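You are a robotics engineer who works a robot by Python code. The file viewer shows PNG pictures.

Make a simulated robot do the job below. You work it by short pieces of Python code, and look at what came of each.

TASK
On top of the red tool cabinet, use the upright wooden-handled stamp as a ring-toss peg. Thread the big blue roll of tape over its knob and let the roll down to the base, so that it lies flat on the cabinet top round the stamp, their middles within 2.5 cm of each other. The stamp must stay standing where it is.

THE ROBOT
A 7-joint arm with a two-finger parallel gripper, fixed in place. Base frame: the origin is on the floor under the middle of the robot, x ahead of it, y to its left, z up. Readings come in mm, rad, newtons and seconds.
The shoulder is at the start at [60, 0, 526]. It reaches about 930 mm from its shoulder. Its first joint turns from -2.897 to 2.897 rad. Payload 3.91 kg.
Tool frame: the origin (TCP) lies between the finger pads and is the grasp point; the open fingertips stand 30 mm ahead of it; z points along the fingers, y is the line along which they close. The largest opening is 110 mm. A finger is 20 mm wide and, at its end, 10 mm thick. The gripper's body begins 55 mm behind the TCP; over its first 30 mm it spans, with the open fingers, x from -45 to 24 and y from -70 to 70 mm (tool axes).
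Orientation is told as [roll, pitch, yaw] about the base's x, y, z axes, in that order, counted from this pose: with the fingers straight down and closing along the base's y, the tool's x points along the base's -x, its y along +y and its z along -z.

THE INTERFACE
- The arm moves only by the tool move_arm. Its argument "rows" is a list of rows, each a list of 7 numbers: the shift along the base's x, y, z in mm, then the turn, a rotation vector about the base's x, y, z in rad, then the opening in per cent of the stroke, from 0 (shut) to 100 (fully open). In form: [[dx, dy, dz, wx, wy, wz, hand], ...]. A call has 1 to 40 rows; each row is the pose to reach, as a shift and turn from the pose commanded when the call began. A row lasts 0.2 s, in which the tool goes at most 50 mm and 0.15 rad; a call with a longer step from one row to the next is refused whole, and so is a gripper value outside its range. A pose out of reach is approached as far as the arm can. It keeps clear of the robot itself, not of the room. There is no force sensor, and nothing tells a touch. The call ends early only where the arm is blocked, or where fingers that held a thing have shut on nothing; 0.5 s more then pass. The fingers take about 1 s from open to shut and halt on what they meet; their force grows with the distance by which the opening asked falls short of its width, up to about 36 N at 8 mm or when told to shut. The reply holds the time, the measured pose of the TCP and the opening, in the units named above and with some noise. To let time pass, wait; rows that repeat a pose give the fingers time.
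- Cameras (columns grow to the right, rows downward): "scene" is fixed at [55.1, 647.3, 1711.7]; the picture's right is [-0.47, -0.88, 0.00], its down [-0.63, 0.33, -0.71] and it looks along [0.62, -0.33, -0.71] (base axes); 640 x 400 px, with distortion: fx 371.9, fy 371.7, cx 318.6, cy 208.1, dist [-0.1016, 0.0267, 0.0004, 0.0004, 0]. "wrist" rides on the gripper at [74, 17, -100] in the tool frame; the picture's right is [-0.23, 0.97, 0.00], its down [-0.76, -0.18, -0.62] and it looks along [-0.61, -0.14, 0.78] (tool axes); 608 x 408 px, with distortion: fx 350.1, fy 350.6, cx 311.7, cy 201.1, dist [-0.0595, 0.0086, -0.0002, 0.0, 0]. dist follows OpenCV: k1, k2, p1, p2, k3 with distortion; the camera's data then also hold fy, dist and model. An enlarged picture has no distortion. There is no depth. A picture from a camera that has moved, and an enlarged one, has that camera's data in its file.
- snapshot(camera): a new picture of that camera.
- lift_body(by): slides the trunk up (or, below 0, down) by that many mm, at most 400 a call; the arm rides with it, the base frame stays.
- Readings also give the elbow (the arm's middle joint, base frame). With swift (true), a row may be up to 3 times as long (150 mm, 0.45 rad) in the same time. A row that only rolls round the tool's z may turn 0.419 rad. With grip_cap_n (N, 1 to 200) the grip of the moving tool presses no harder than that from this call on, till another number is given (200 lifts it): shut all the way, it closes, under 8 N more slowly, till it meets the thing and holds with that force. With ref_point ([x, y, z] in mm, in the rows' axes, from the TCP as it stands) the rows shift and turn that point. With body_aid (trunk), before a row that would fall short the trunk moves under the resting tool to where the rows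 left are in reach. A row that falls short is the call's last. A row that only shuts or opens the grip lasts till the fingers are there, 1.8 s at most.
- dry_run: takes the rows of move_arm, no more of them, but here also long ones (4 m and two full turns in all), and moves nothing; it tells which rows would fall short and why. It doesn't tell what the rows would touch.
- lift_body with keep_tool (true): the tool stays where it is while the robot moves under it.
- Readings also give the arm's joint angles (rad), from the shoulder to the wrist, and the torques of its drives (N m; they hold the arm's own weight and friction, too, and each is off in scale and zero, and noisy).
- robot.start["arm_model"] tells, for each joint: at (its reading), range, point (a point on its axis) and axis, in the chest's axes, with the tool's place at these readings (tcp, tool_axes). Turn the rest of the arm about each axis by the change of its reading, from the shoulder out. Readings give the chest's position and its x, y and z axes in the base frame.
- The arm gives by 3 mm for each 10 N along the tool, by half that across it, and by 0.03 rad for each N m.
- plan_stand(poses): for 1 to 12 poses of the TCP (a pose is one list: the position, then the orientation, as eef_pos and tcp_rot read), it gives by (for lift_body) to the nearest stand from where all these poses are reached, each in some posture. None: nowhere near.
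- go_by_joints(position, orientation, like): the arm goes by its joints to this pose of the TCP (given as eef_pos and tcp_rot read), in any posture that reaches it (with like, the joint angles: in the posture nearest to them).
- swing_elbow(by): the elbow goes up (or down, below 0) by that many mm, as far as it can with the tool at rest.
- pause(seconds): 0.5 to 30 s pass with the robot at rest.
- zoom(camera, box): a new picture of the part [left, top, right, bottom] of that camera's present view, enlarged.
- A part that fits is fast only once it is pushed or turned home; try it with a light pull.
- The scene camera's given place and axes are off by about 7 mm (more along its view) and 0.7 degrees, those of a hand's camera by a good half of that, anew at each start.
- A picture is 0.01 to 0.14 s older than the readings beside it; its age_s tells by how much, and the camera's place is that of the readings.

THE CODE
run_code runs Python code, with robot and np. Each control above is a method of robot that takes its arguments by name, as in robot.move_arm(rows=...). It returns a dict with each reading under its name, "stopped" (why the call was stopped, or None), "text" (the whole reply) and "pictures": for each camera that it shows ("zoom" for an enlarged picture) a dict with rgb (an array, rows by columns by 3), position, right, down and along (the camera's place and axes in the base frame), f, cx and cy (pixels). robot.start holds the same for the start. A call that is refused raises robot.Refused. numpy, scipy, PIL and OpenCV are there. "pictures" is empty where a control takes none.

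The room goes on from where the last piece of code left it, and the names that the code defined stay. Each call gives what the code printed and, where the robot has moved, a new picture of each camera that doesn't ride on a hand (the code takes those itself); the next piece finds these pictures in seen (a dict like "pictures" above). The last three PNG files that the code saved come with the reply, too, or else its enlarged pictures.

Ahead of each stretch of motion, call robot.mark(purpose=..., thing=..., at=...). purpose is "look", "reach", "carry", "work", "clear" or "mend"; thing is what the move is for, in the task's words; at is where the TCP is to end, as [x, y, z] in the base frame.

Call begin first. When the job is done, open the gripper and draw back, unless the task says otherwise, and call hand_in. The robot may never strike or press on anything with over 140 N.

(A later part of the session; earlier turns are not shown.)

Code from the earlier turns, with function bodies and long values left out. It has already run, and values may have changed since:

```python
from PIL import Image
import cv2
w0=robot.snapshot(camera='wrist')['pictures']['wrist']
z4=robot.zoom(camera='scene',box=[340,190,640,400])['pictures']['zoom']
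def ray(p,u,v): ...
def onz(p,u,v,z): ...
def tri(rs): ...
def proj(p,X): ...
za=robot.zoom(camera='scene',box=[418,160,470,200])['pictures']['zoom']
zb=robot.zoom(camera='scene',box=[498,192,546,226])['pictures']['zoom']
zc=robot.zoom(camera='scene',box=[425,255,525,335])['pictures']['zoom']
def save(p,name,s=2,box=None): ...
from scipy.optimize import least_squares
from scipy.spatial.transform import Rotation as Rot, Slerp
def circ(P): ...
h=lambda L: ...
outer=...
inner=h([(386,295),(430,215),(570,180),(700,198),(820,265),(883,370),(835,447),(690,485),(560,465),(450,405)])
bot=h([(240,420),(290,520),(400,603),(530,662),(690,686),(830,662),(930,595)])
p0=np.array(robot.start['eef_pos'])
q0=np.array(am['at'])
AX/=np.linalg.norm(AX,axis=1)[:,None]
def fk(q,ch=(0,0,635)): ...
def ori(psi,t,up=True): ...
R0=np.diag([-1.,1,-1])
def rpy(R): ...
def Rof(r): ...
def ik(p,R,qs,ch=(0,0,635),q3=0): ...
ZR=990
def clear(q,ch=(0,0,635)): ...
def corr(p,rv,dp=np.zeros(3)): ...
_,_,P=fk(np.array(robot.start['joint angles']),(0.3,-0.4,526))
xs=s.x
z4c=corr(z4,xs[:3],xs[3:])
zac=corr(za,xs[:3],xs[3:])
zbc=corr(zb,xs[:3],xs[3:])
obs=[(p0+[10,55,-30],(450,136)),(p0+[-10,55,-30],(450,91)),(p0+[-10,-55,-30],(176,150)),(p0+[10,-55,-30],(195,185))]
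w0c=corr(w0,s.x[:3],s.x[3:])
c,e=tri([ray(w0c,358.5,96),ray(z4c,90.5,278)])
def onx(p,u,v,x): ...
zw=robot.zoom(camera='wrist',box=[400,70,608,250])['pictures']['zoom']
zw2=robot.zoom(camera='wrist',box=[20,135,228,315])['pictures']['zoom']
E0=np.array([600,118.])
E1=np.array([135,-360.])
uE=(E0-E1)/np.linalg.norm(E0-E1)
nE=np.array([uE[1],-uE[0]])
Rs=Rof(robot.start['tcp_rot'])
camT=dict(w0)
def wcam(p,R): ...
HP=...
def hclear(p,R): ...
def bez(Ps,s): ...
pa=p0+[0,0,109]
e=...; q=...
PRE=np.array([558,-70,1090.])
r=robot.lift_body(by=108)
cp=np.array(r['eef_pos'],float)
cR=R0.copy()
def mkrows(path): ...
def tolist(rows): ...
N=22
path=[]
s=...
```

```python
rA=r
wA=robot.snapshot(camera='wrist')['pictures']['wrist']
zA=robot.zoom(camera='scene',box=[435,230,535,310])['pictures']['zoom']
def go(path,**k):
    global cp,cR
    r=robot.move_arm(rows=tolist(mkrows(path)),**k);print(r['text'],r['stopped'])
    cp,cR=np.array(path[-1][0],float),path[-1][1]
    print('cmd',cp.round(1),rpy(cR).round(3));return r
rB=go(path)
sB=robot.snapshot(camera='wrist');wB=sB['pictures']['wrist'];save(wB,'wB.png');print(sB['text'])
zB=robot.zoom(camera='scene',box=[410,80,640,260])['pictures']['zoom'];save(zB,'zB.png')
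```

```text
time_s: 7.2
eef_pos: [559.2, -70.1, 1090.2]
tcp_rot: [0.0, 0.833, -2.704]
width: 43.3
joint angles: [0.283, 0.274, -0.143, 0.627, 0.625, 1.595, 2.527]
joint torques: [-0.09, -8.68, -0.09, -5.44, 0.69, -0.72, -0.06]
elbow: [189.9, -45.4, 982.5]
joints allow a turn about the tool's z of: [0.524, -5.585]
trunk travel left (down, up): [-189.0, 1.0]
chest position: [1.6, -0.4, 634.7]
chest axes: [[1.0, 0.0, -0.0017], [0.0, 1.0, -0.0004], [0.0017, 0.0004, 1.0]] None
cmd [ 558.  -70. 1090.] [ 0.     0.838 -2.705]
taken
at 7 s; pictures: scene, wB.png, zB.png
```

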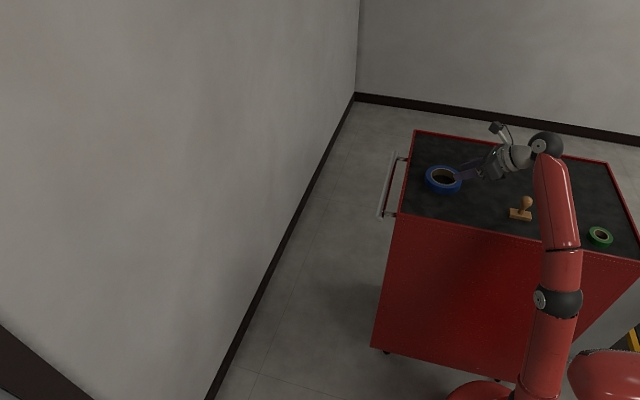

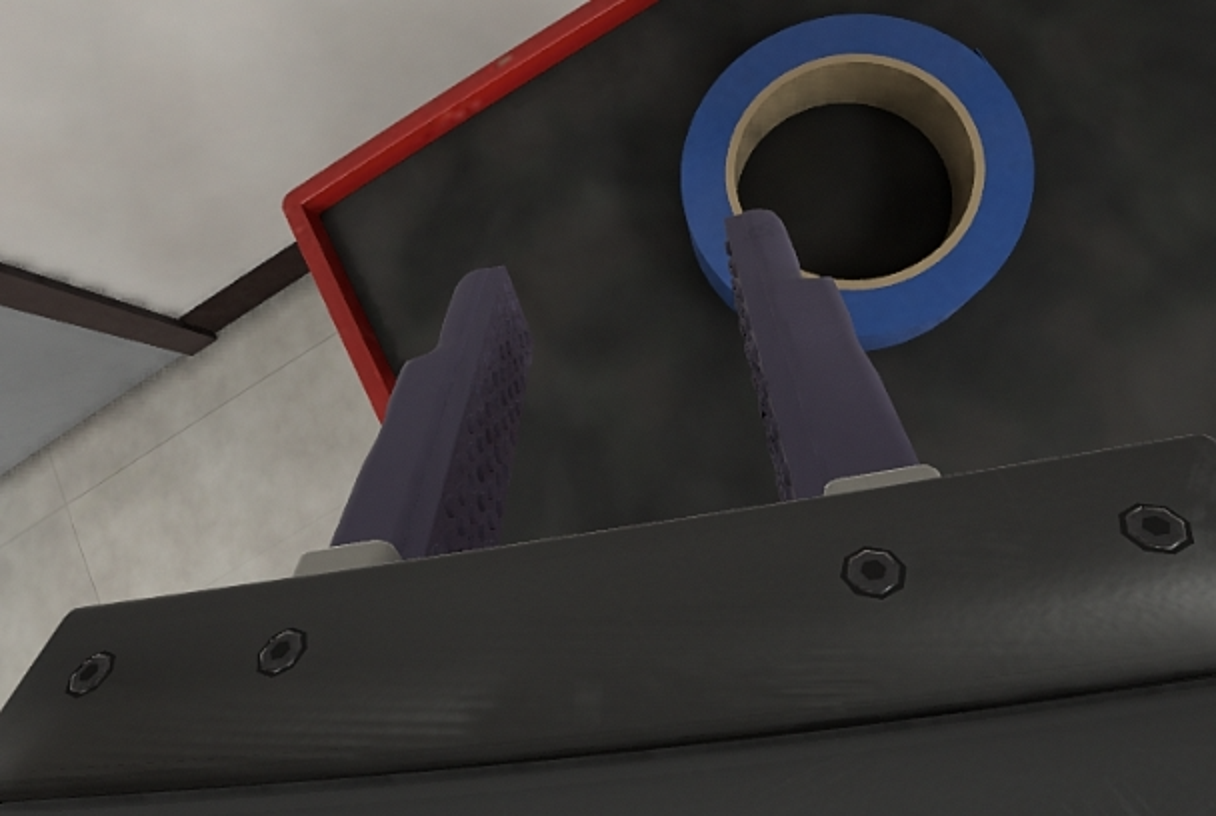

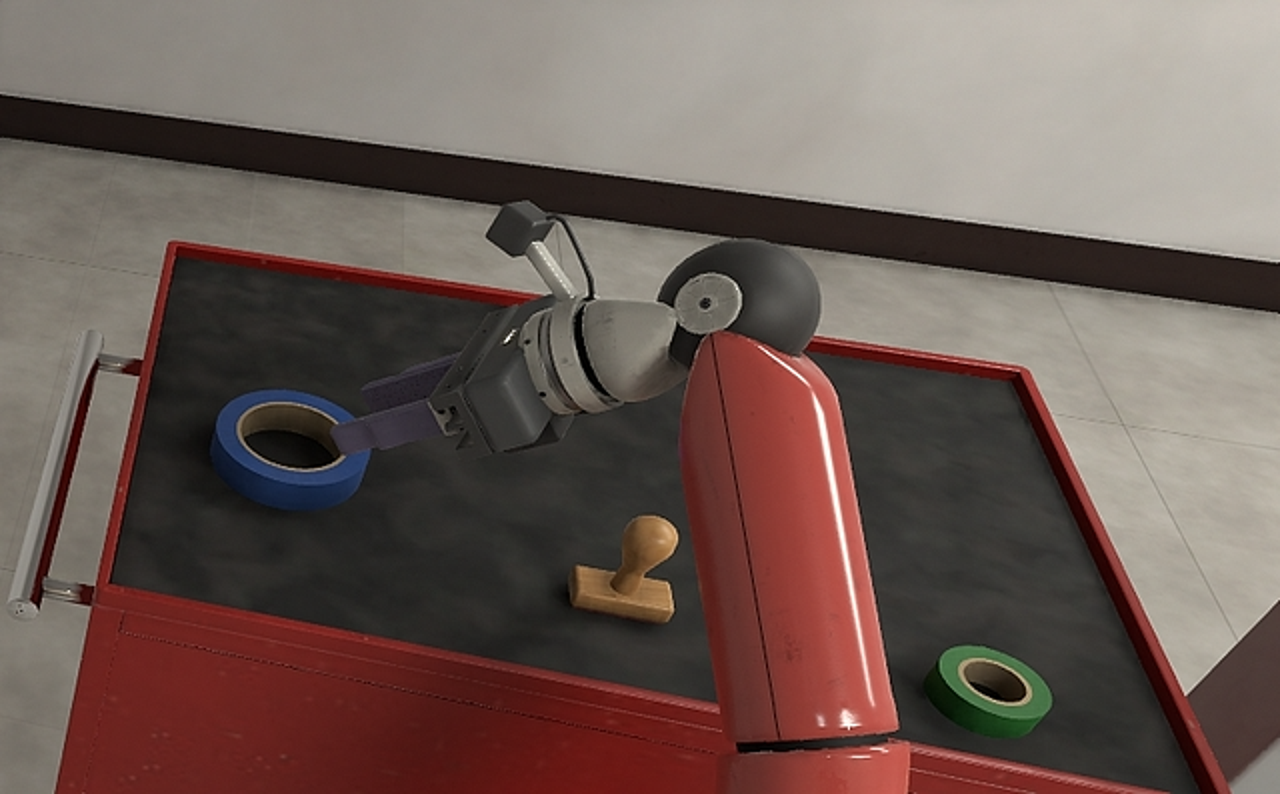

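```python
zBf=robot.zoom(camera='scene',box=[446,152,496,190])['pictures']['zoom']
zBc=robot.zoom(camera='scene',box=[380,180,440,225])['pictures']['zoom']
wBf=robot.zoom(camera='wrist',box=[200,80,430,230])['pictures']['zoom']
def bright(p,g=0.6): return (255*(p['rgb']/255.)**g).astype(np.uint8)
save(bright(zBf),'a.png');save(bright(zBc),'b.png');save(bright(wBf),'c.png')
```

```text
at 7 s; pictures: a.png, b.png, c.png
```

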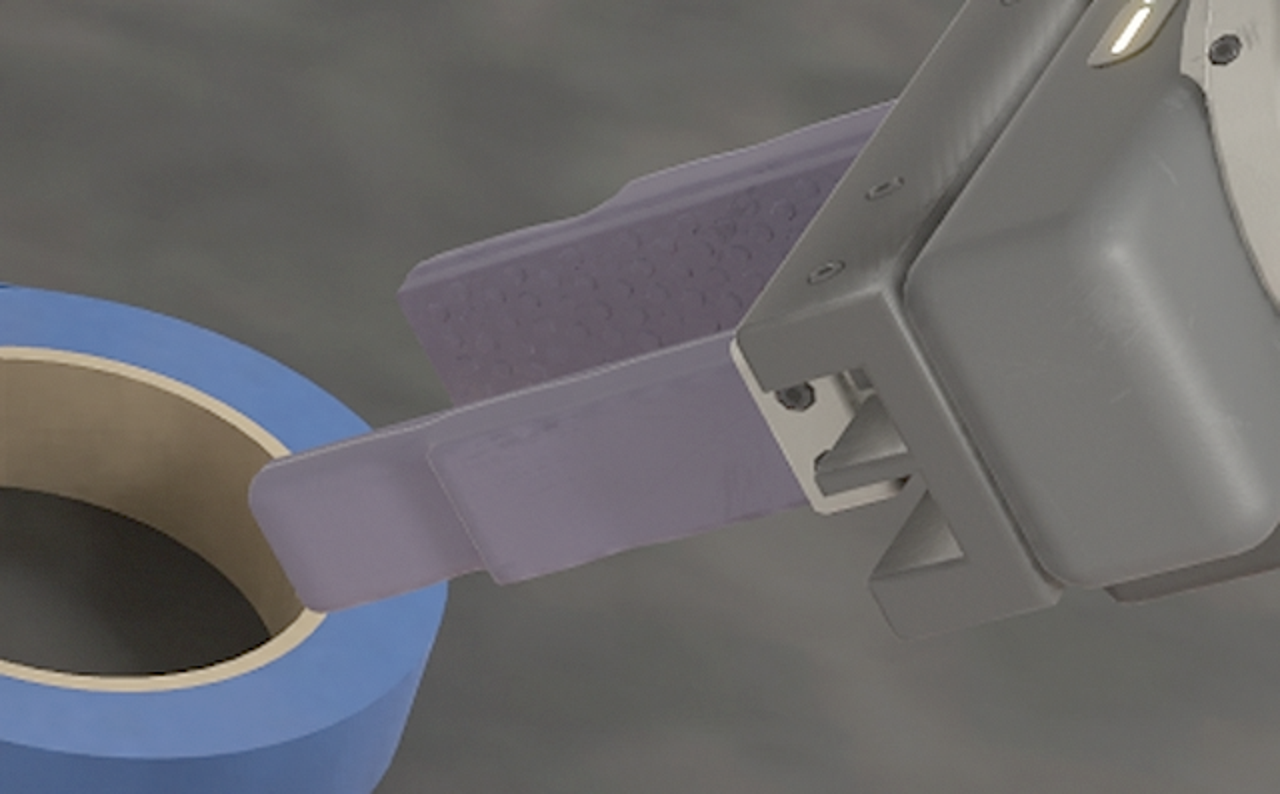

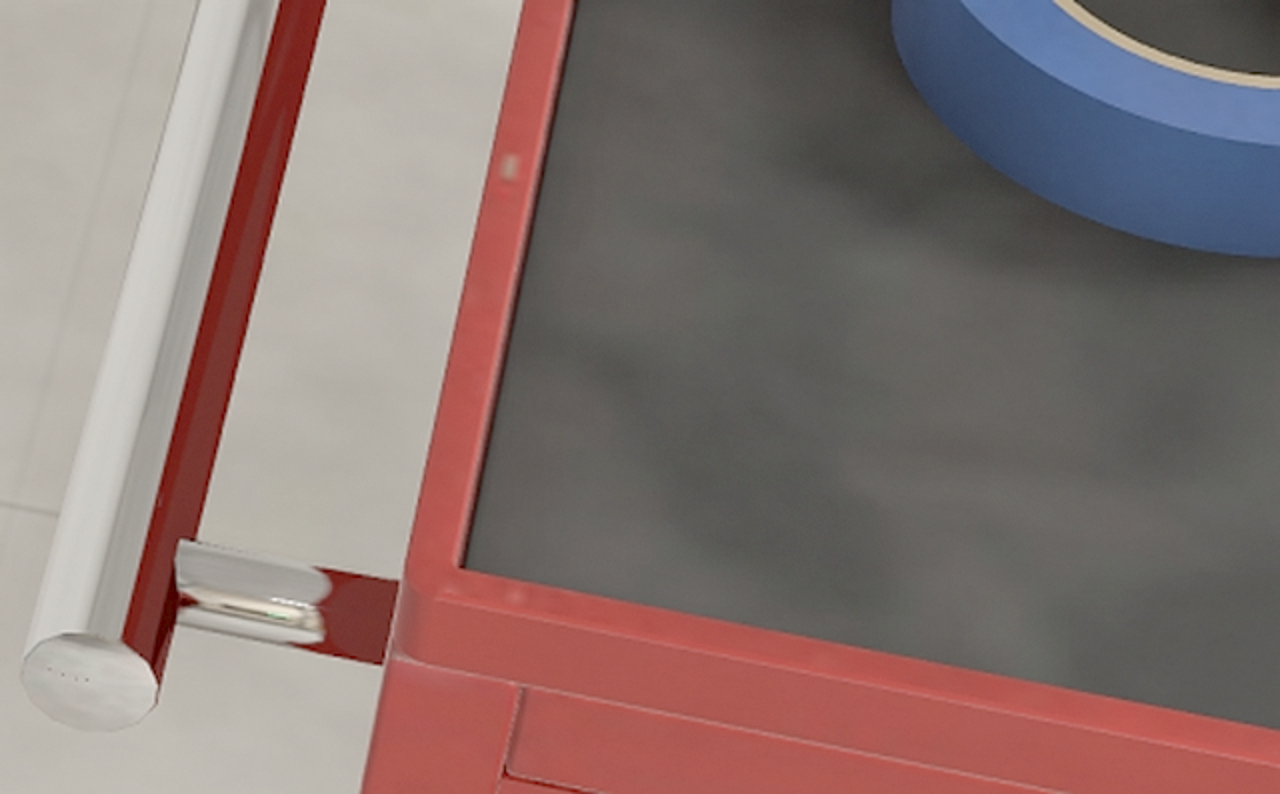

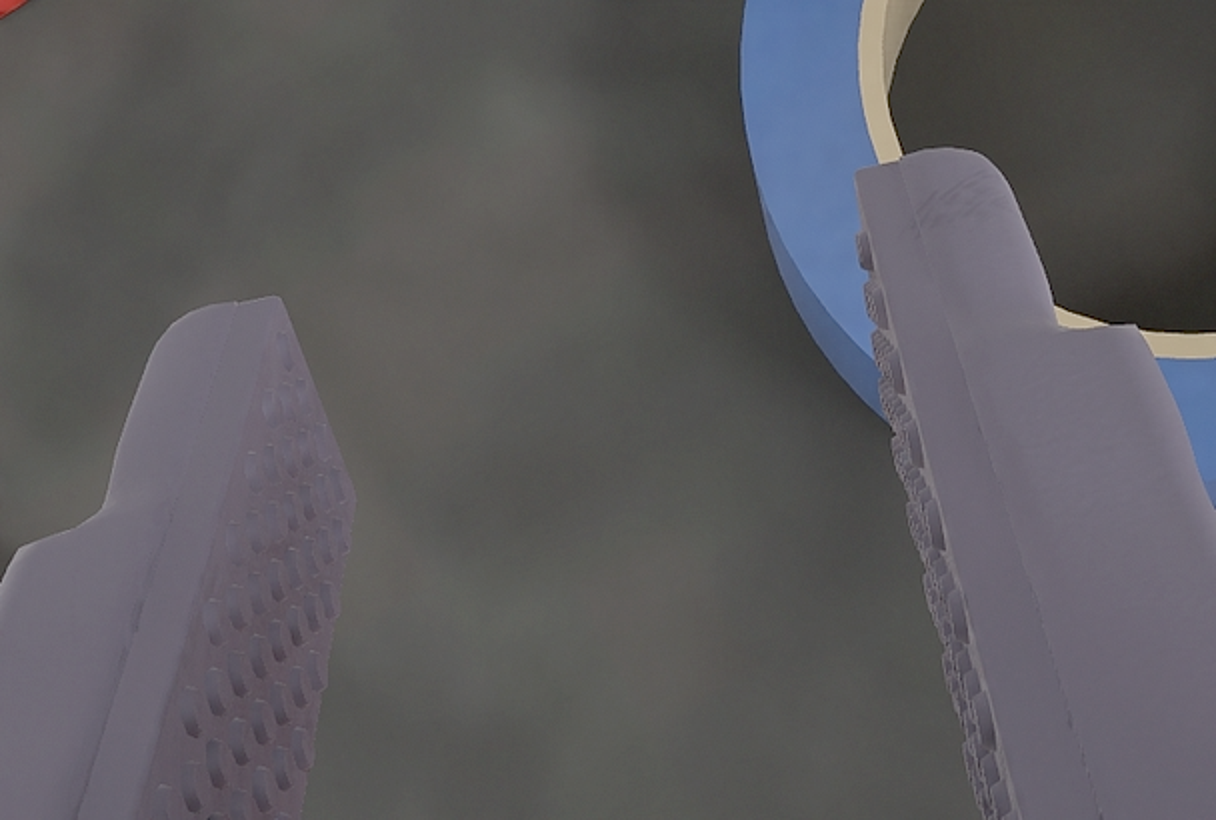

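```python
MT=np.array([camT['right'],camT['down'],camT['along']]).T
def toolpose(w):
    M=np.array([w['right'],w['down'],w['along']]).T
    R=Rot.from_matrix(M@np.linalg.inv(MT)).as_matrix();return w['position']-R@camT['position'],R
def avgpose(n=8):
    L=[toolpose(robot.snapshot(camera='wrist')['pictures']['wrist']) for _ in range(n)]
    print('sd',np.std([l[0] for l in L],0))
    return np.mean([l[0] for l in L],0),Rot.from_matrix([l[1] for l in L]).mean().as_matrix()
TB=avgpose();print(TB[0],rpy(TB[1]))
T0=(p0,Rs);TI=(np.zeros(3),np.eye(3))
def W(w,T,x):
    c=corr(camT,x[6:9],x[9:12]);o={k:v for k,v in w.items()}
    o['position']=T[0]+T[1]@c['position']
    for k in('right','down','along'):o[k]=T[1]@c[k]
    return o
def Sx(p,x): return corr(p,x[:3],x[3:6])
def mm(cam,uv,X):
    o,d=ray(cam,*h([uv])[0]);e=(X-o)-d*((X-o)@d);return e
wout=h([(682,178),(710,88),(790,26),(860,13),(950,35),(1012,90),(1034,170),(1010,255),(950,318),(880,349)])
winn=h([(737,182),(757,118),(850,62),(930,85),(974,168),(945,240),(860,279)])
winb=h([(760,138),(850,103),(920,133),(951,200)])
def res(x):
    a,dy,tz=x[12:15];cx,cy,zt,Ro,Ri,H=x[15:21];r=[x[:3]/0.008,x[3:6]/6,x[6:9]/0.005,x[9:12]/3.5,[(a-10)/.7,(dy-.5)/.5,(tz-30)/1.]]
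    def ft(sx,sy,w,ex=0): return np.array([sx*a,sy*(w/2+dy+ex),tz])
    for pic,w,L in[(zw,110.1,[(1,1,(381,108)),(-1,1,(375,303))]),(zw2,110.1,[(1,-1,(860,71)),(-1,-1,(946,230))]),(wBf,43.3,[(1,1,(855,169)),(1,-1,(282,294)),(-1,-1,(356,492))])]:
        for sx,sy,uv in L:r.append(mm(W(pic,TI,x),uv,ft(sx,sy,w))/0.3)
    r.append(mm(Sx(zBf,x),(396,294),TB[0]+TB[1]@ft(1,1,43.3))/0.7)
    r.append(mm(Sx(zBf,x),(268,463),TB[0]+TB[1]@ft(1,-1,43.3))/1.0)
    r.append(mm(Sx(zc,x),(676,501),T0[0]+T0[1]@ft(1,-1,110.1))/1.0)
    r.append(mm(Sx(zc,x),(376,678),T0[0]+T0[1]@ft(1,1,110.1))/1.5)
    for cam,L,rad,z in[(Sx(za,x),outer,Ro,zt+H),(Sx(za,x),inner,Ri,zt+H),(Sx(za,x),bot,Ro,zt),(W(wB,TB,x),wout,Ro,zt+H),(W(wB,TB,x),winn,Ri,zt+H),(W(wB,TB,x),winb,Ri,zt)]:
        r.append([(np.linalg.norm(onz(cam,u,v,z)[:2]-[cx,cy])-rad)/0.8 for u,v in L])
    for u1,u2 in[((466,568),(303,204)),((510,167),(504,62))]:
        r.append(np.array(tri([ray(Sx(zBc,x),*h([u1])[0]),ray(W(wB,TB,x),*h([u2])[0])])[1])/0.7)
    r.append(np.array(tri([ray(W(w0,T0,x),358.5,96),ray(Sx(z4,x),90.5,278)])[1])/3)
    return np.concatenate(r)
x0=np.r_[xs,np.zeros(6),10,.5,30,645,-84,975,54,36.5,23]
s=least_squares(res,x0,x_scale=np.r_[[.01]*3,[5]*3,[.01]*3,[5]*12]);X=s.x
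np.set_printoptions(suppress=True,linewidth=160)
print(X.round(4));print(np.sqrt(np.diag(np.linalg.inv(s.jac.T@s.jac))).round(3));print(s.fun.round(1))
print('corner',tri([ray(Sx(zBc,X),233,284),ray(W(wB,TB,X),151.3,101.7)]))
zt=X[17]
top=[onz(Sx(zb,X),u,v,zt+17) for u,v in h([(335,367),(848,460),(873,618),(348,525)])]
print(np.round(top,1),[np.linalg.norm(top[i]-top[i-1]).round(1) for i in range(4)],np.mean(top,0))
```

```text
sd [0.00000000e+00 1.42108547e-14 0.00000000e+00]
[ 558.72089491  -70.66521499 1091.51896729] [-1.98613491e-03  8.30526947e-01 -2.70286616e+00]
[  -0.0041   -0.0142   -0.0105    8.0843    9.3353   -2.0864    0.0035   -0.0085    0.0008   -3.8942   -1.2805    3.876     9.5183    0.5751   30.0113
  654.2725 -102.2422  963.307    55.9257   37.5154   24.3187]
[0.003 0.003 0.003 3.362 3.395 2.949 0.004 0.003 0.003 0.584 0.654 1.112 0.136 0.235 0.908 0.963 0.626 1.171 0.239 0.216 0.412]
[-0.5 -1.8 -1.3  1.3  1.6 -0.3  0.7 -1.7  0.2 -1.1 -0.4  1.1 -0.7  0.2  0.  -0.1 -0.1 -0.  -0.4  0.5 -0.4 -0.  -0.2 -0.1  0.5  0.   0.3  0.2  0.1  0.1  0.3
 -0.2  0.1 -0.5  0.1 -0.3  0.   0.5 -0.5 -0.1 -0.2  0.1  0.7  1.6 -0.9  0.2 -1.2  0.8  0.4  0.3 -0.   0.1  0.2 -0.9 -1.3 -0.4  0.4  0.3  0.1 -1.5 -2.3 -1.1
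  0.7  1.1 -0.1 -0.  -1.1  0.1 -0.1  0.4  1.1  0.7  0.2 -0.3 -1.5  0.2  1.1  0.6 -0.1 -0.9  0.   0.6  0.5  0.5  0.7 -0.7 -0.8  1.2  4.5 -0.5 -1.7  0.8  0.6
 -0.2 -0.8 -0.9  1.3  0.3 -0.7 -0.7  0.7  0.7  0.4  0.4  0.5  0.5]
corner (array([606.92460092, 100.90767777, 970.47524773]), [np.float64(0.5413859615010939), np.float64(0.5413859615007591)])
[[ 460.2 -183.5  980.3]
 [ 418.4 -225.6  980.3]
 [ 398.5 -205.3  980.3]
 [ 440.1 -162.4  980.3]] [np.float64(29.2), np.float64(59.3), np.float64(28.4), np.float64(59.6)] [ 429.29333429 -194.19629356  980.30695609]
at 7 s; pictures: none, as the robot has not moved
```

```python
ZT=962.8;ZR=971
E0=np.array([607,111.]);E1=onz(Sx(z4,X),620,137,971)[:2];uE=(E0-E1)/np.linalg.norm(E0-E1);nE=np.array([uE[1],-uE[0]]);print(E1,nE)
C=np.array([654.3,-102,ZT]);S=np.array([429.3,-194.2,ZT])
def grasp(C,psi,t=48):
    R=ori(psi,t);sd=np.array([np.cos(np.radians(psi)),np.sin(np.radians(psi)),0])
    return C-44.6*R[:,1]-11.6*sd+[0,0,32.5],R
qB=np.array(rB['joint angles']);print(clear(qB))
for psi in [12,18,25]:
  for q3 in (0,-.2):
    p,R=grasp(C,psi);q,e=ik(p,R,qB,q3=q3);print(psi,p.round(),q.round(2),round(e,1),clear(q))
for psi in [30,38,45]:
  for dz in (0,50,100):
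    p,R=grasp(S+[0,0,dz],psi);q,e=ik(p,R,qB,q3=-.1);print('pl',psi,dz,p.round(),q.round(2),round(e,1),clear(q))
```

```text
[ 131.19851654 -367.85022919] [ 0.70936136 -0.70484499]
[np.float64(186.0), np.float64(146.0), np.float64(169.0)]
12 [634. -61. 995.] [ 0.21  0.21 -0.    1.06  0.35  1.11  2.69] 0.0 [np.float64(213.0), np.float64(117.0), np.float64(132.0)]
12 [634. -61. 995.] [ 0.06  0.22 -0.2   1.06  0.42  1.12  2.65] 0.0 [np.float64(218.0), np.float64(118.0), np.float64(132.0)]
18 [629. -63. 995.] [ 0.25  0.23 -0.    1.04  0.45  1.16  2.55] 0.0 [np.float64(206.0), np.float64(112.0), np.float64(128.0)]
18 [629. -63. 995.] [ 0.11  0.23 -0.2   1.04  0.52  1.18  2.52] 0.0 [np.float64(211.0), np.float64(113.0), np.float64(128.0)]
25 [625. -66. 995.] [ 0.29  0.25 -0.    1.    0.55  1.25  2.41] 0.0 [np.float64(195.0), np.float64(105.0), np.float64(122.0)]
25 [625. -66. 995.] [ 0.16  0.25 -0.2   1.    0.62  1.27  2.38] 0.0 [np.float64(200.0), np.float64(106.0), np.float64(122.0)]
pl 30 0 [ 397. -161.  995.] [ 0.73 -0.14 -0.1   1.46  0.8   1.58  1.89] 0.0 [np.float64(309.0), np.float64(150.0), np.float64(156.0)]
pl 30 50 [ 397. -161. 1045.] [ 0.74 -0.07 -0.1   1.24  0.82  1.7   2.  ] 0.0 [np.float64(300.0), np.float64(183.0), np.float64(193.0)]
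pl 30 100 [ 397. -161. 1095.] [ 0.76  0.02 -0.1   0.96  0.86  1.83  2.14] 0.0 [np.float64(265.0), np.float64(198.0), np.float64(215.0)]
pl 38 0 [ 393. -166.  995.] [ 0.77 -0.08 -0.1   1.4   0.84  1.71  1.78] 0.0 [np.float64(301.0), np.float64(143.0), np.float64(151.0)]
pl 38 50 [ 393. -166. 1045.] [ 0.78 -0.01 -0.1   1.17  0.87  1.82  1.9 ] 0.0 [np.float64(279.0), np.float64(171.0), np.float64(184.0)]
pl 38 100 [ 393. -166. 1095.] [ 0.8   0.09 -0.1   0.87  0.94  1.95  2.05] 0.0 [np.float64(239.0), np.float64(181.0), np.float64(201.0)]
pl 45 0 [ 390. -171.  995.] [ 0.79 -0.02 -0.1   1.34  0.86  1.82  1.69] 0.0 [np.float64(282.0), np.float64(136.0), np.float64(146.0)]
pl 45 50 [ 390. -171. 1045.] [ 0.8   0.05 -0.1   1.11  0.91  1.93  1.82] 0.0 [np.float64(257.0), np.float64(160.0), np.float64(175.0)]
pl 45 100 [ 390. -171. 1095.] [1.16 0.17 0.38 0.78 0.88 2.01 2.04] 0.5 [np.float64(215.0), np.float64(164.0), np.float64(185.0)]
at 7 s; pictures: none, as the robot has not moved
```

```python
G,RG_=grasp(C,25)
robot.mark(purpose='reach',thing='big blue roll of tape',at=G.round(1).tolist())
ease=lambda s:s*s*(3-2*s)
N=9
path=[(bez([cp,G+[-15,-3,55],G],ease(i/N)),RG_,38) for i in range(1,N+1)]
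rC=go(path)
wC=robot.snapshot(camera='wrist')['pictures']['wrist'];TC=toolpose(wC)
zC=robot.zoom(camera='scene',box=[415,150,495,210])['pictures']['zoom']
def ring(c,r,R=np.eye(3),n=72):
    a=np.linspace(0,2*np.pi,n);return np.array(c)+np.c_[r*np.cos(a),r*np.sin(a),0*a]@R.T
def overlay(cam,curves,name,g=0.7):
    im=cv2.resize(bright(cam,g),None,fx=2,fy=2,interpolation=cv2.INTER_CUBIC)
    for c in curves:
        for u in proj(cam,c): cv2.circle(im,tuple(np.round((u+.5)*2-.5).astype(int).tolist()),1,(0,255,0),-1)
    Image.fromarray(im).save(name)
cur=[ring(C+[0,0,24.3],56),ring(C+[0,0,24.3],37.5),ring(C,37.5)]
overlay(W(wC,TC,X),cur,'a.png');overlay(Sx(zC,X),cur,'b.png');print(TC[0])
```

```text
time_s: 9.5
eef_pos: [624.8, -67.2, 994.9]
tcp_rot: [0.0, 0.833, -2.704]
width: 43.3
joint angles: [0.213, 0.255, -0.127, 0.99, 0.597, 1.276, 2.389]
joint torques: [-0.22, -10.23, -0.27, -6.81, 0.62, -0.64, 0.0]
elbow: [186.5, -32.0, 985.7]
joints allow a turn about the tool's z of: [0.524, -5.585]
trunk travel left (down, up): [-189.0, 1.0]
chest position: [1.7, -0.4, 634.7]
chest axes: [[1.0, 0.0, -0.0019], [0.0, 1.0, -0.0005], [0.0019, 0.0005, 1.0]] None
cmd [624.9 -66.5 995.3] [ 0.     0.838 -2.705]
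[626.38141836 -65.91899309 995.33659298]
at 9 s; pictures: scene, a.png, b.png
```

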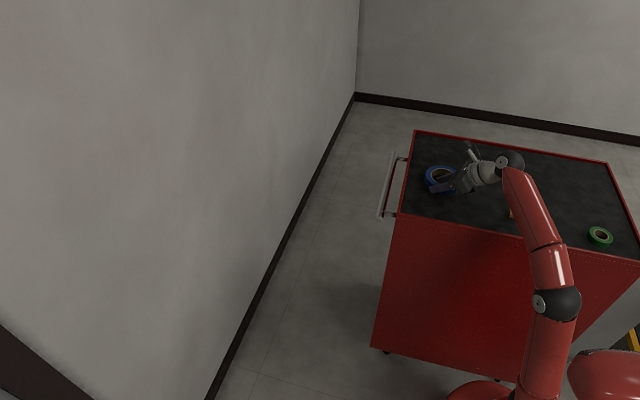

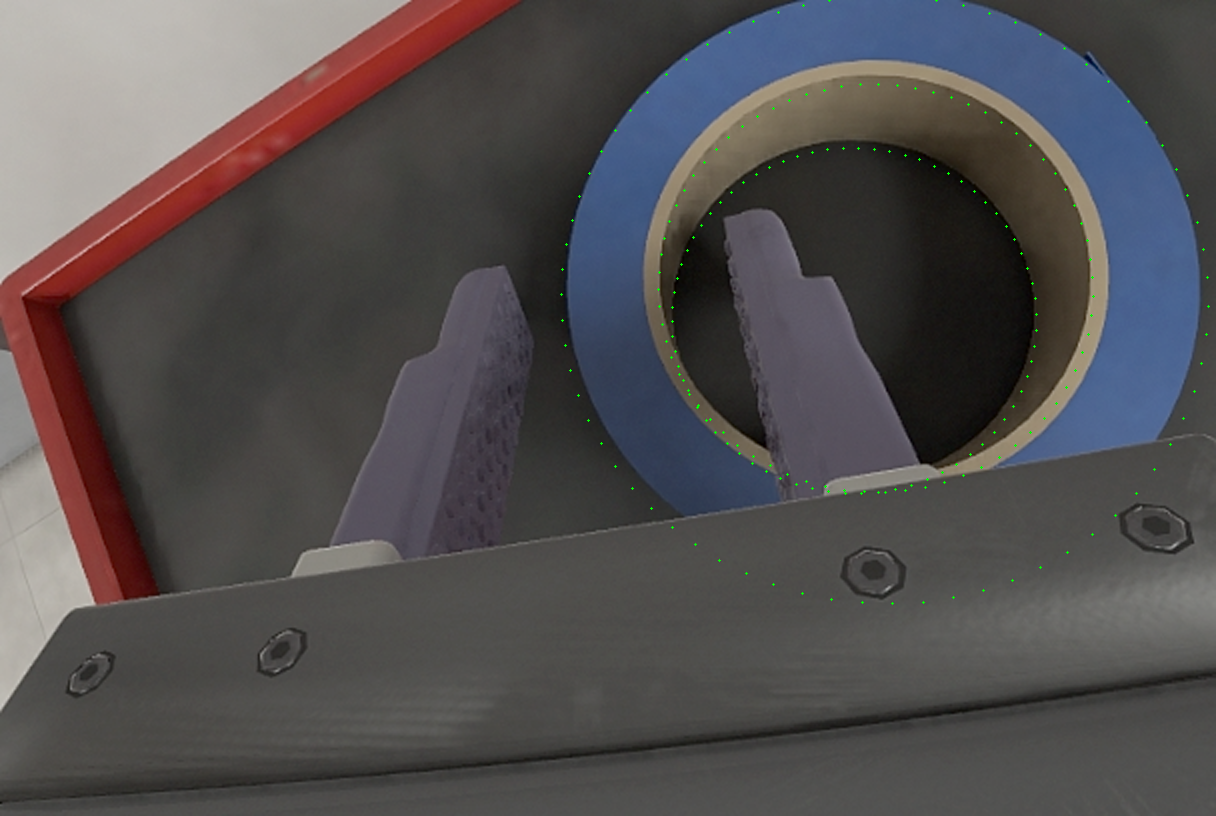

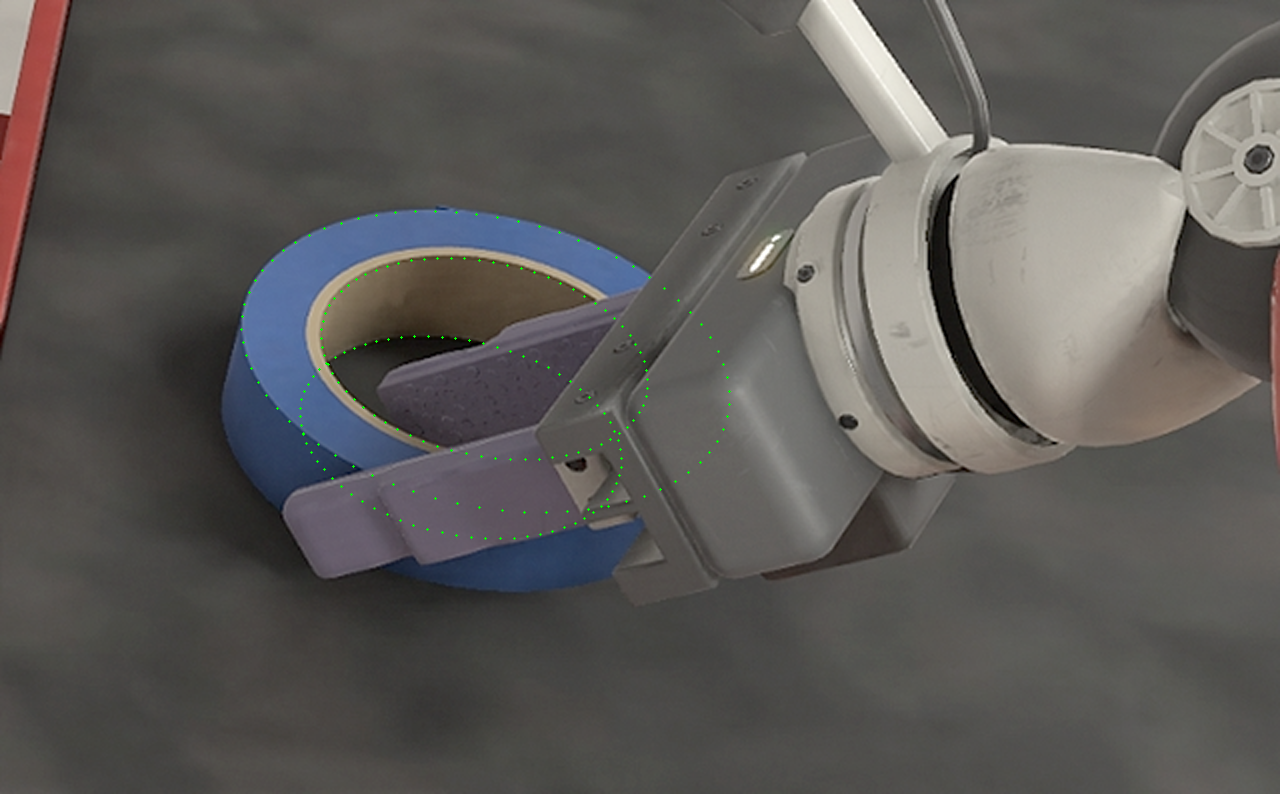

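```python
wCz=robot.zoom(camera='wrist',box=[270,0,608,260])['pictures']['zoom']
robot.mark(purpose='reach',thing='big blue roll of tape',at=G.round(1).tolist())
rD=go([(cp.copy(),cR,0)])
wD=robot.snapshot(camera='wrist')['pictures']['wrist'];TD=toolpose(wD)
zD=robot.zoom(camera='scene',box=[415,150,495,210])['pictures']['zoom']
overlay(W(wD,TC,X),cur,'a.png');overlay(Sx(zD,X),cur,'b.png');print(TD[0])
```

```text
time_s: 10.4
eef_pos: [625.1, -67.8, 993.1]
tcp_rot: [-0.005, 0.835, -2.709]
width: 20.0
joint angles: [0.215, 0.257, -0.127, 0.991, 0.602, 1.276, 2.388]
joint torques: [-0.29, -10.28, -0.24, -7.01, 0.89, -0.84, -0.09]
elbow: [184.2, -31.4, 987.5]
joints allow a turn about the tool's z of: [0.524, -5.585]
trunk travel left (down, up): [-189.0, 1.0]
chest position: [1.8, -0.4, 634.7]
chest axes: [[1.0, 0.0, -0.002], [0.0, 1.0, -0.0004], [0.002, 0.0004, 1.0]] None
cmd [624.9 -66.5 995.3] [ 0.     0.838 -2.705]
[625.68986283 -66.45710044 995.00482656]
at 10 s; pictures: scene, a.png, b.png
```

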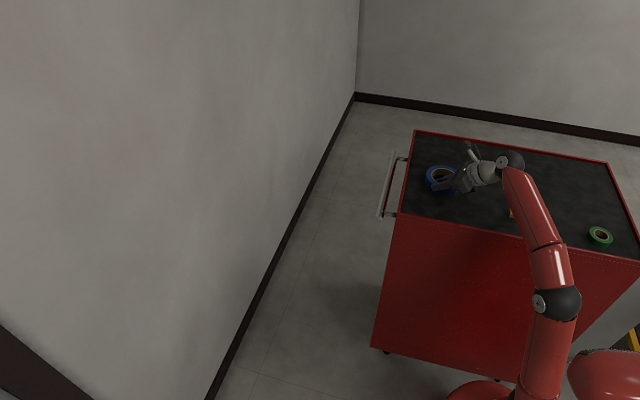

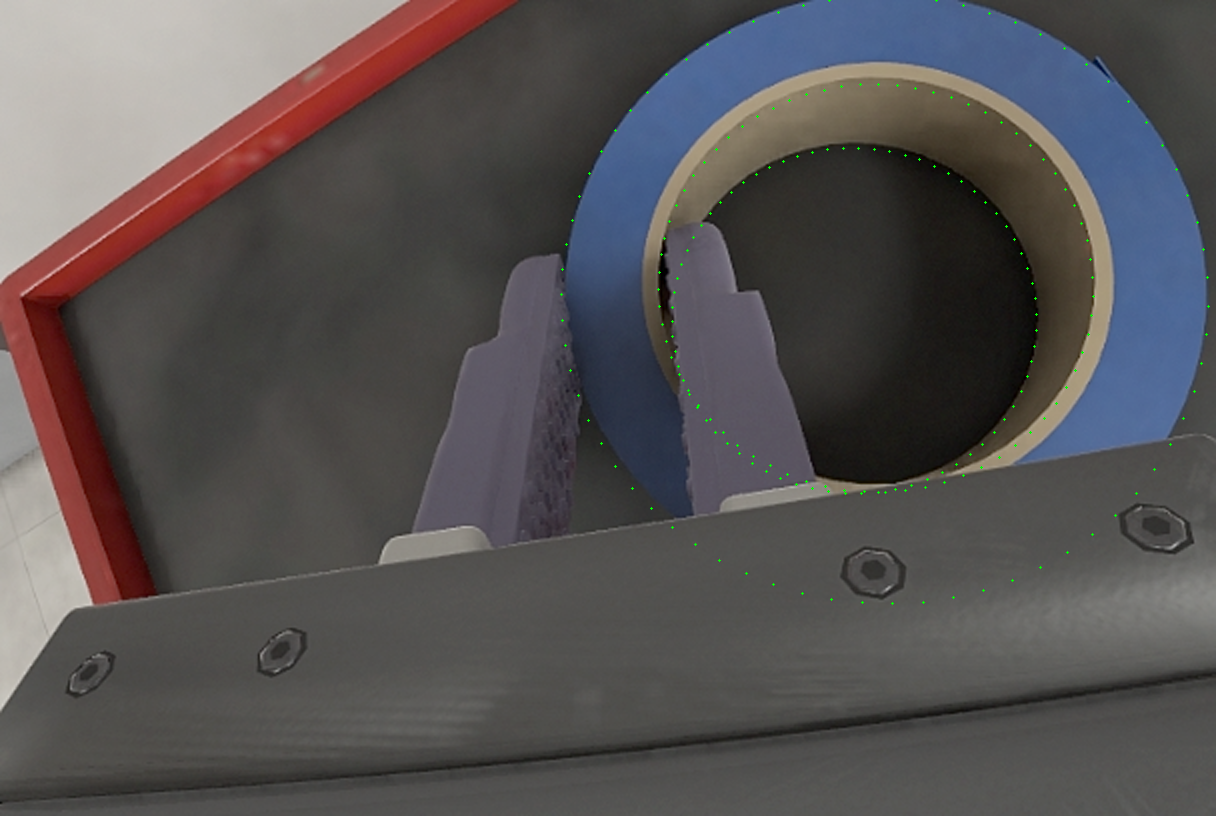

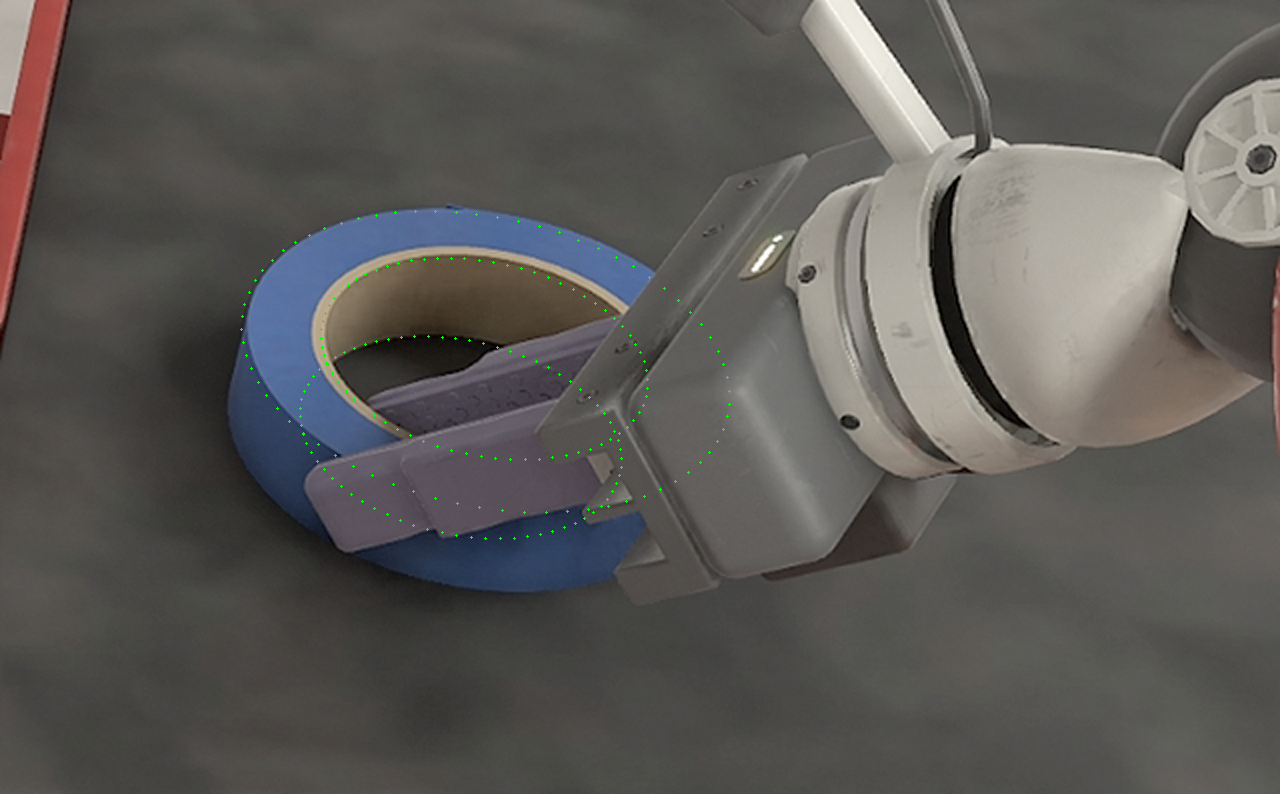

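```python
HOV=S+[0,0,98]-5*ori(38,48)[:,1]
ctrl=[C,C+[0,0,85],C+[-90,-36,112],HOV]
N=16;full=[];q=np.array(rD['joint angles'])
for i in range(1,N+1):
    s_=0.5*(ease(i/N)+i/N);c=bez(ctrl,s_);p,R=grasp(c,25+13*s_);full.append((p,R,0))
    q,e=ik(p,R,q,q3=-.1);print(i,(c-S).round(),q.round(2),round(e,1),clear(q))
d=robot.dry_run(rows=tolist(mkrows(full)));print(d['text'])
if 'every row' in d['text']:
    robot.mark(purpose='carry',thing='big blue roll of tape',at=full[-1][0].round(1).tolist())
    rE=go(full[:10])
    wE=robot.snapshot(camera='wrist')['pictures']['wrist'];TE=toolpose(wE);cmdE=(cp.copy(),cR.copy())
    zE=robot.zoom(camera='scene',box=[440,130,580,230])['pictures']['zoom']
    overlay(W(wE,TC,X),cur,'a.png');save(zE,'b.png')
```

```text
1 [225.  92.   9.] [ 0.23  0.27 -0.1   0.95  0.59  1.3   2.4 ] 0.0 [np.float64(192.0), np.float64(107.0), np.float64(125.0)]
2 [223.  91.  20.] [ 0.24  0.29 -0.1   0.89  0.6   1.34  2.41] 0.0 [np.float64(185.0), np.float64(108.0), np.float64(127.0)]
3 [220.  90.  32.] [ 0.25  0.31 -0.1   0.81  0.61  1.4   2.42] 0.0 [np.float64(178.0), np.float64(109.0), np.float64(130.0)]
4 [214.  88.  45.] [ 0.27  0.33 -0.1   0.74  0.62  1.45  2.43] 0.0 [np.float64(171.0), np.float64(110.0), np.float64(131.0)]
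5 [206.  85.  57.] [ 0.29  0.34 -0.1   0.67  0.64  1.51  2.44] 0.0 [np.float64(164.0), np.float64(110.0), np.float64(133.0)]
6 [194.  80.  68.] [ 0.32  0.35 -0.1   0.62  0.67  1.57  2.44] 0.0 [np.float64(160.0), np.float64(111.0), np.float64(135.0)]
7 [180.  74.  78.] [ 0.35  0.35 -0.1   0.58  0.69  1.62  2.43] 0.0 [np.float64(159.0), np.float64(114.0), np.float64(138.0)]
8 [163.  68.  86.] [ 0.39  0.33 -0.1   0.58  0.72  1.67  2.4 ] 0.0 [np.float64(162.0), np.float64(120.0), np.float64(144.0)]
9 [143.  60.  93.] [ 0.43  0.3  -0.1   0.6   0.75  1.7   2.37] 0.0 [np.float64(170.0), np.float64(129.0), np.float64(153.0)]
10 [121.  51.  97.] [ 0.48  0.26 -0.1   0.65  0.79  1.74  2.33] 0.0 [np.float64(181.0), np.float64(139.0), np.float64(163.0)]
11 [ 98.  43. 100.] [ 0.53  0.22 -0.1   0.7   0.82  1.77  2.28] 0.0 [np.float64(194.0), np.float64(150.0), np.float64(173.0)]
12 [ 75.  34. 101.] [ 0.58  0.18 -0.1   0.75  0.84  1.81  2.23] 0.0 [np.float64(208.0), np.float64(160.0), np.float64(182.0)]
13 [ 52.  25. 101.] [ 0.64  0.14 -0.1   0.8   0.87  1.84  2.18] 0.0 [np.float64(221.0), np.float64(169.0), np.float64(190.0)]
14 [ 31.  17. 101.] [ 0.7   0.11 -0.1   0.84  0.9   1.88  2.13] 0.0 [np.float64(232.0), np.float64(176.0), np.float64(196.0)]
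15 [12. 10. 99.] [ 0.75  0.09 -0.1   0.88  0.92  1.91  2.08] 0.0 [np.float64(241.0), np.float64(181.0), np.float64(201.0)]
16 [-3.  4. 98.] [ 0.79  0.07 -0.1   0.91  0.93  1.94  2.04] 0.0 [np.float64(247.0), np.float64(185.0), np.float64(204.0)]
every row is in reach
time_s: 12.8
eef_pos: [517.3, -114.4, 1092.1]
tcp_rot: [-0.006, 0.841, -2.56]
width: 20.0
joint angles: [0.492, 0.276, -0.101, 0.618, 0.801, 1.754, 2.335]
joint torques: [-0.49, -9.4, -0.19, -5.66, 0.83, -0.75, -0.06]
elbow: [181.0, -68.3, 983.4]
joints allow a turn about the tool's z of: [0.698, -5.411]
trunk travel left (down, up): [-189.0, 1.0]
chest position: [1.5, -0.7, 634.7]
chest axes: [[1.0, 0.0, -0.0015], [0.0, 1.0, 0.0], [0.0015, 0.0, 1.0]] None
cmd [ 516.2 -111.9 1092.4] [ 0.     0.838 -2.557]
at 13 s; pictures: scene, a.png, b.png
```

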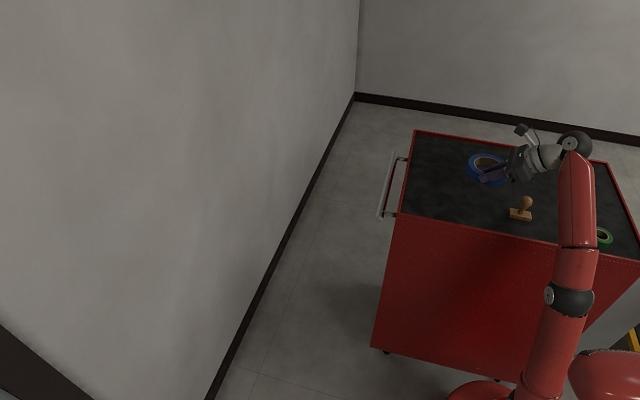

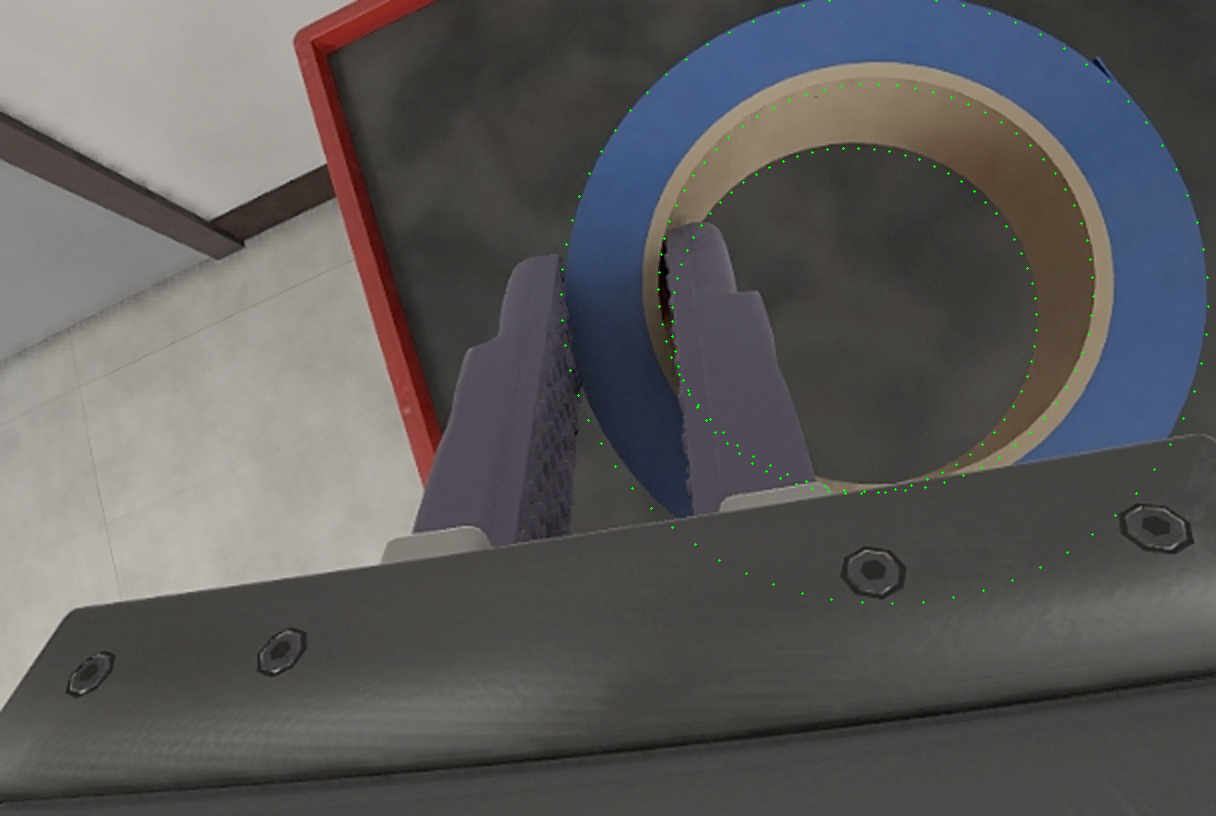

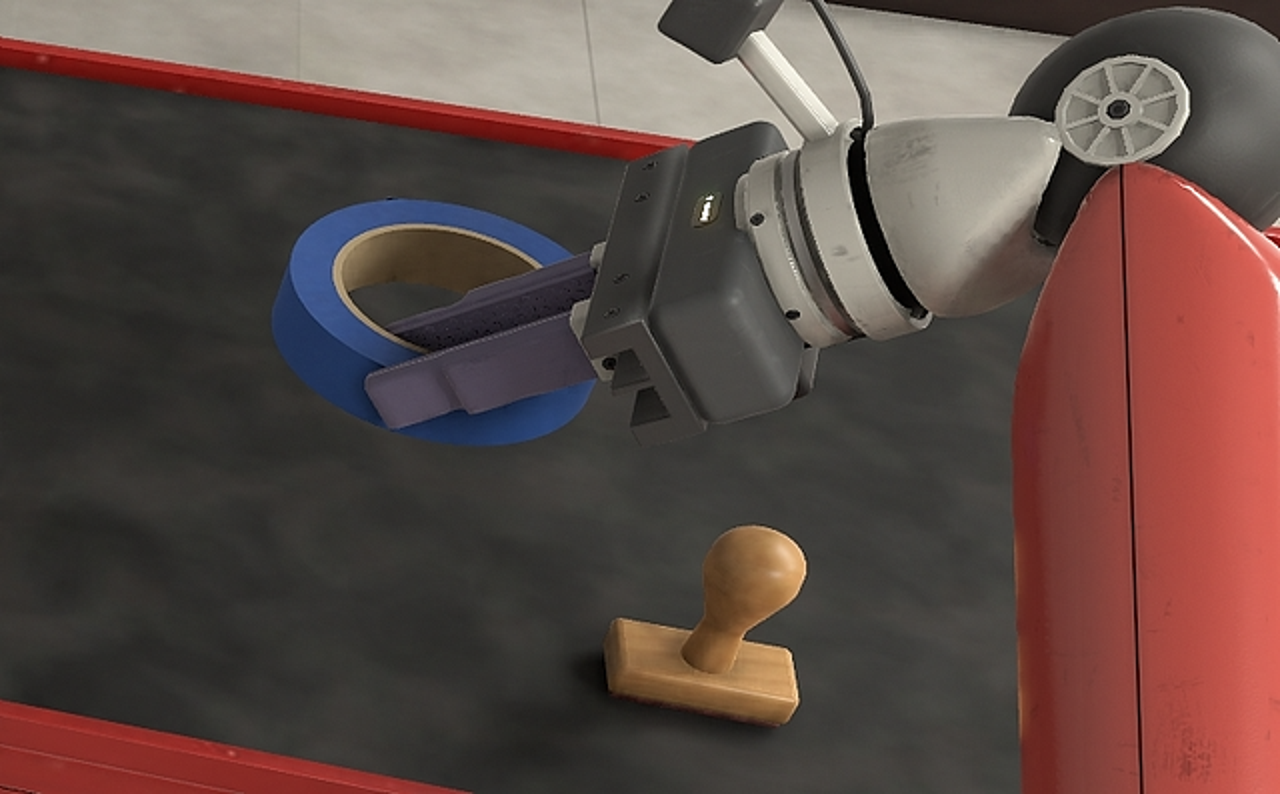

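```python
rF=go(full[10:])
wF=robot.snapshot(camera='wrist')['pictures']['wrist'];TF=toolpose(wF);cmdF=(cp.copy(),cR.copy());print(TF[0],rpy(TF[1]))
wFz=robot.zoom(camera='wrist',box=[290,20,590,260])['pictures']['zoom']
zF=robot.zoom(camera='scene',box=[490,155,590,230])['pictures']['zoom']
aS=np.radians(45.6);eL=np.array([np.cos(aS),np.sin(aS),0]);eW=np.array([np.sin(aS),-np.cos(aS),0])
def rect(S,z,L=29.7,Wd=14.4):
    c=[S+[0,0,z]+a*L*eL+b*Wd*eW for a,b in[(1,1),(1,-1),(-1,-1),(-1,1),(1,1)]]
    return np.concatenate([np.linspace(c[i],c[i+1],12) for i in range(4)])
overlay(W(wFz,TF,X),[rect(S,17),ring(S+[0,0,61],16,n=30)],'a.png');save(zF,'b.png')
```

```text
time_s: 14.4
eef_pos: [389.9, -163.9, 1094.9]
tcp_rot: [-0.002, 0.841, -2.481]
width: 20.0
joint angles: [0.735, 0.082, -0.185, 0.887, 0.956, 1.958, 2.047]
joint torques: [-0.56, -6.47, 0.31, -5.47, 0.97, -0.49, -0.05]
elbow: [106.0, -53.8, 1004.7]
joints allow a turn about the tool's z of: [0.873, -5.061]
trunk travel left (down, up): [-189.0, 1.0]
chest position: [0.9, -0.7, 633.3]
chest axes: [[1.0, 0.0, -0.0007], [0.0, 1.0, 0.0001], [0.0007, -0.0001, 1.0]] None
cmd [ 389.6 -162.3 1093.3] [ 0.     0.838 -2.478]
[ 390.73008046 -161.93168974 1096.19064183] [-0.00349245  0.84045928 -2.48013547]
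at 14 s; pictures: scene, a.png, b.png
```

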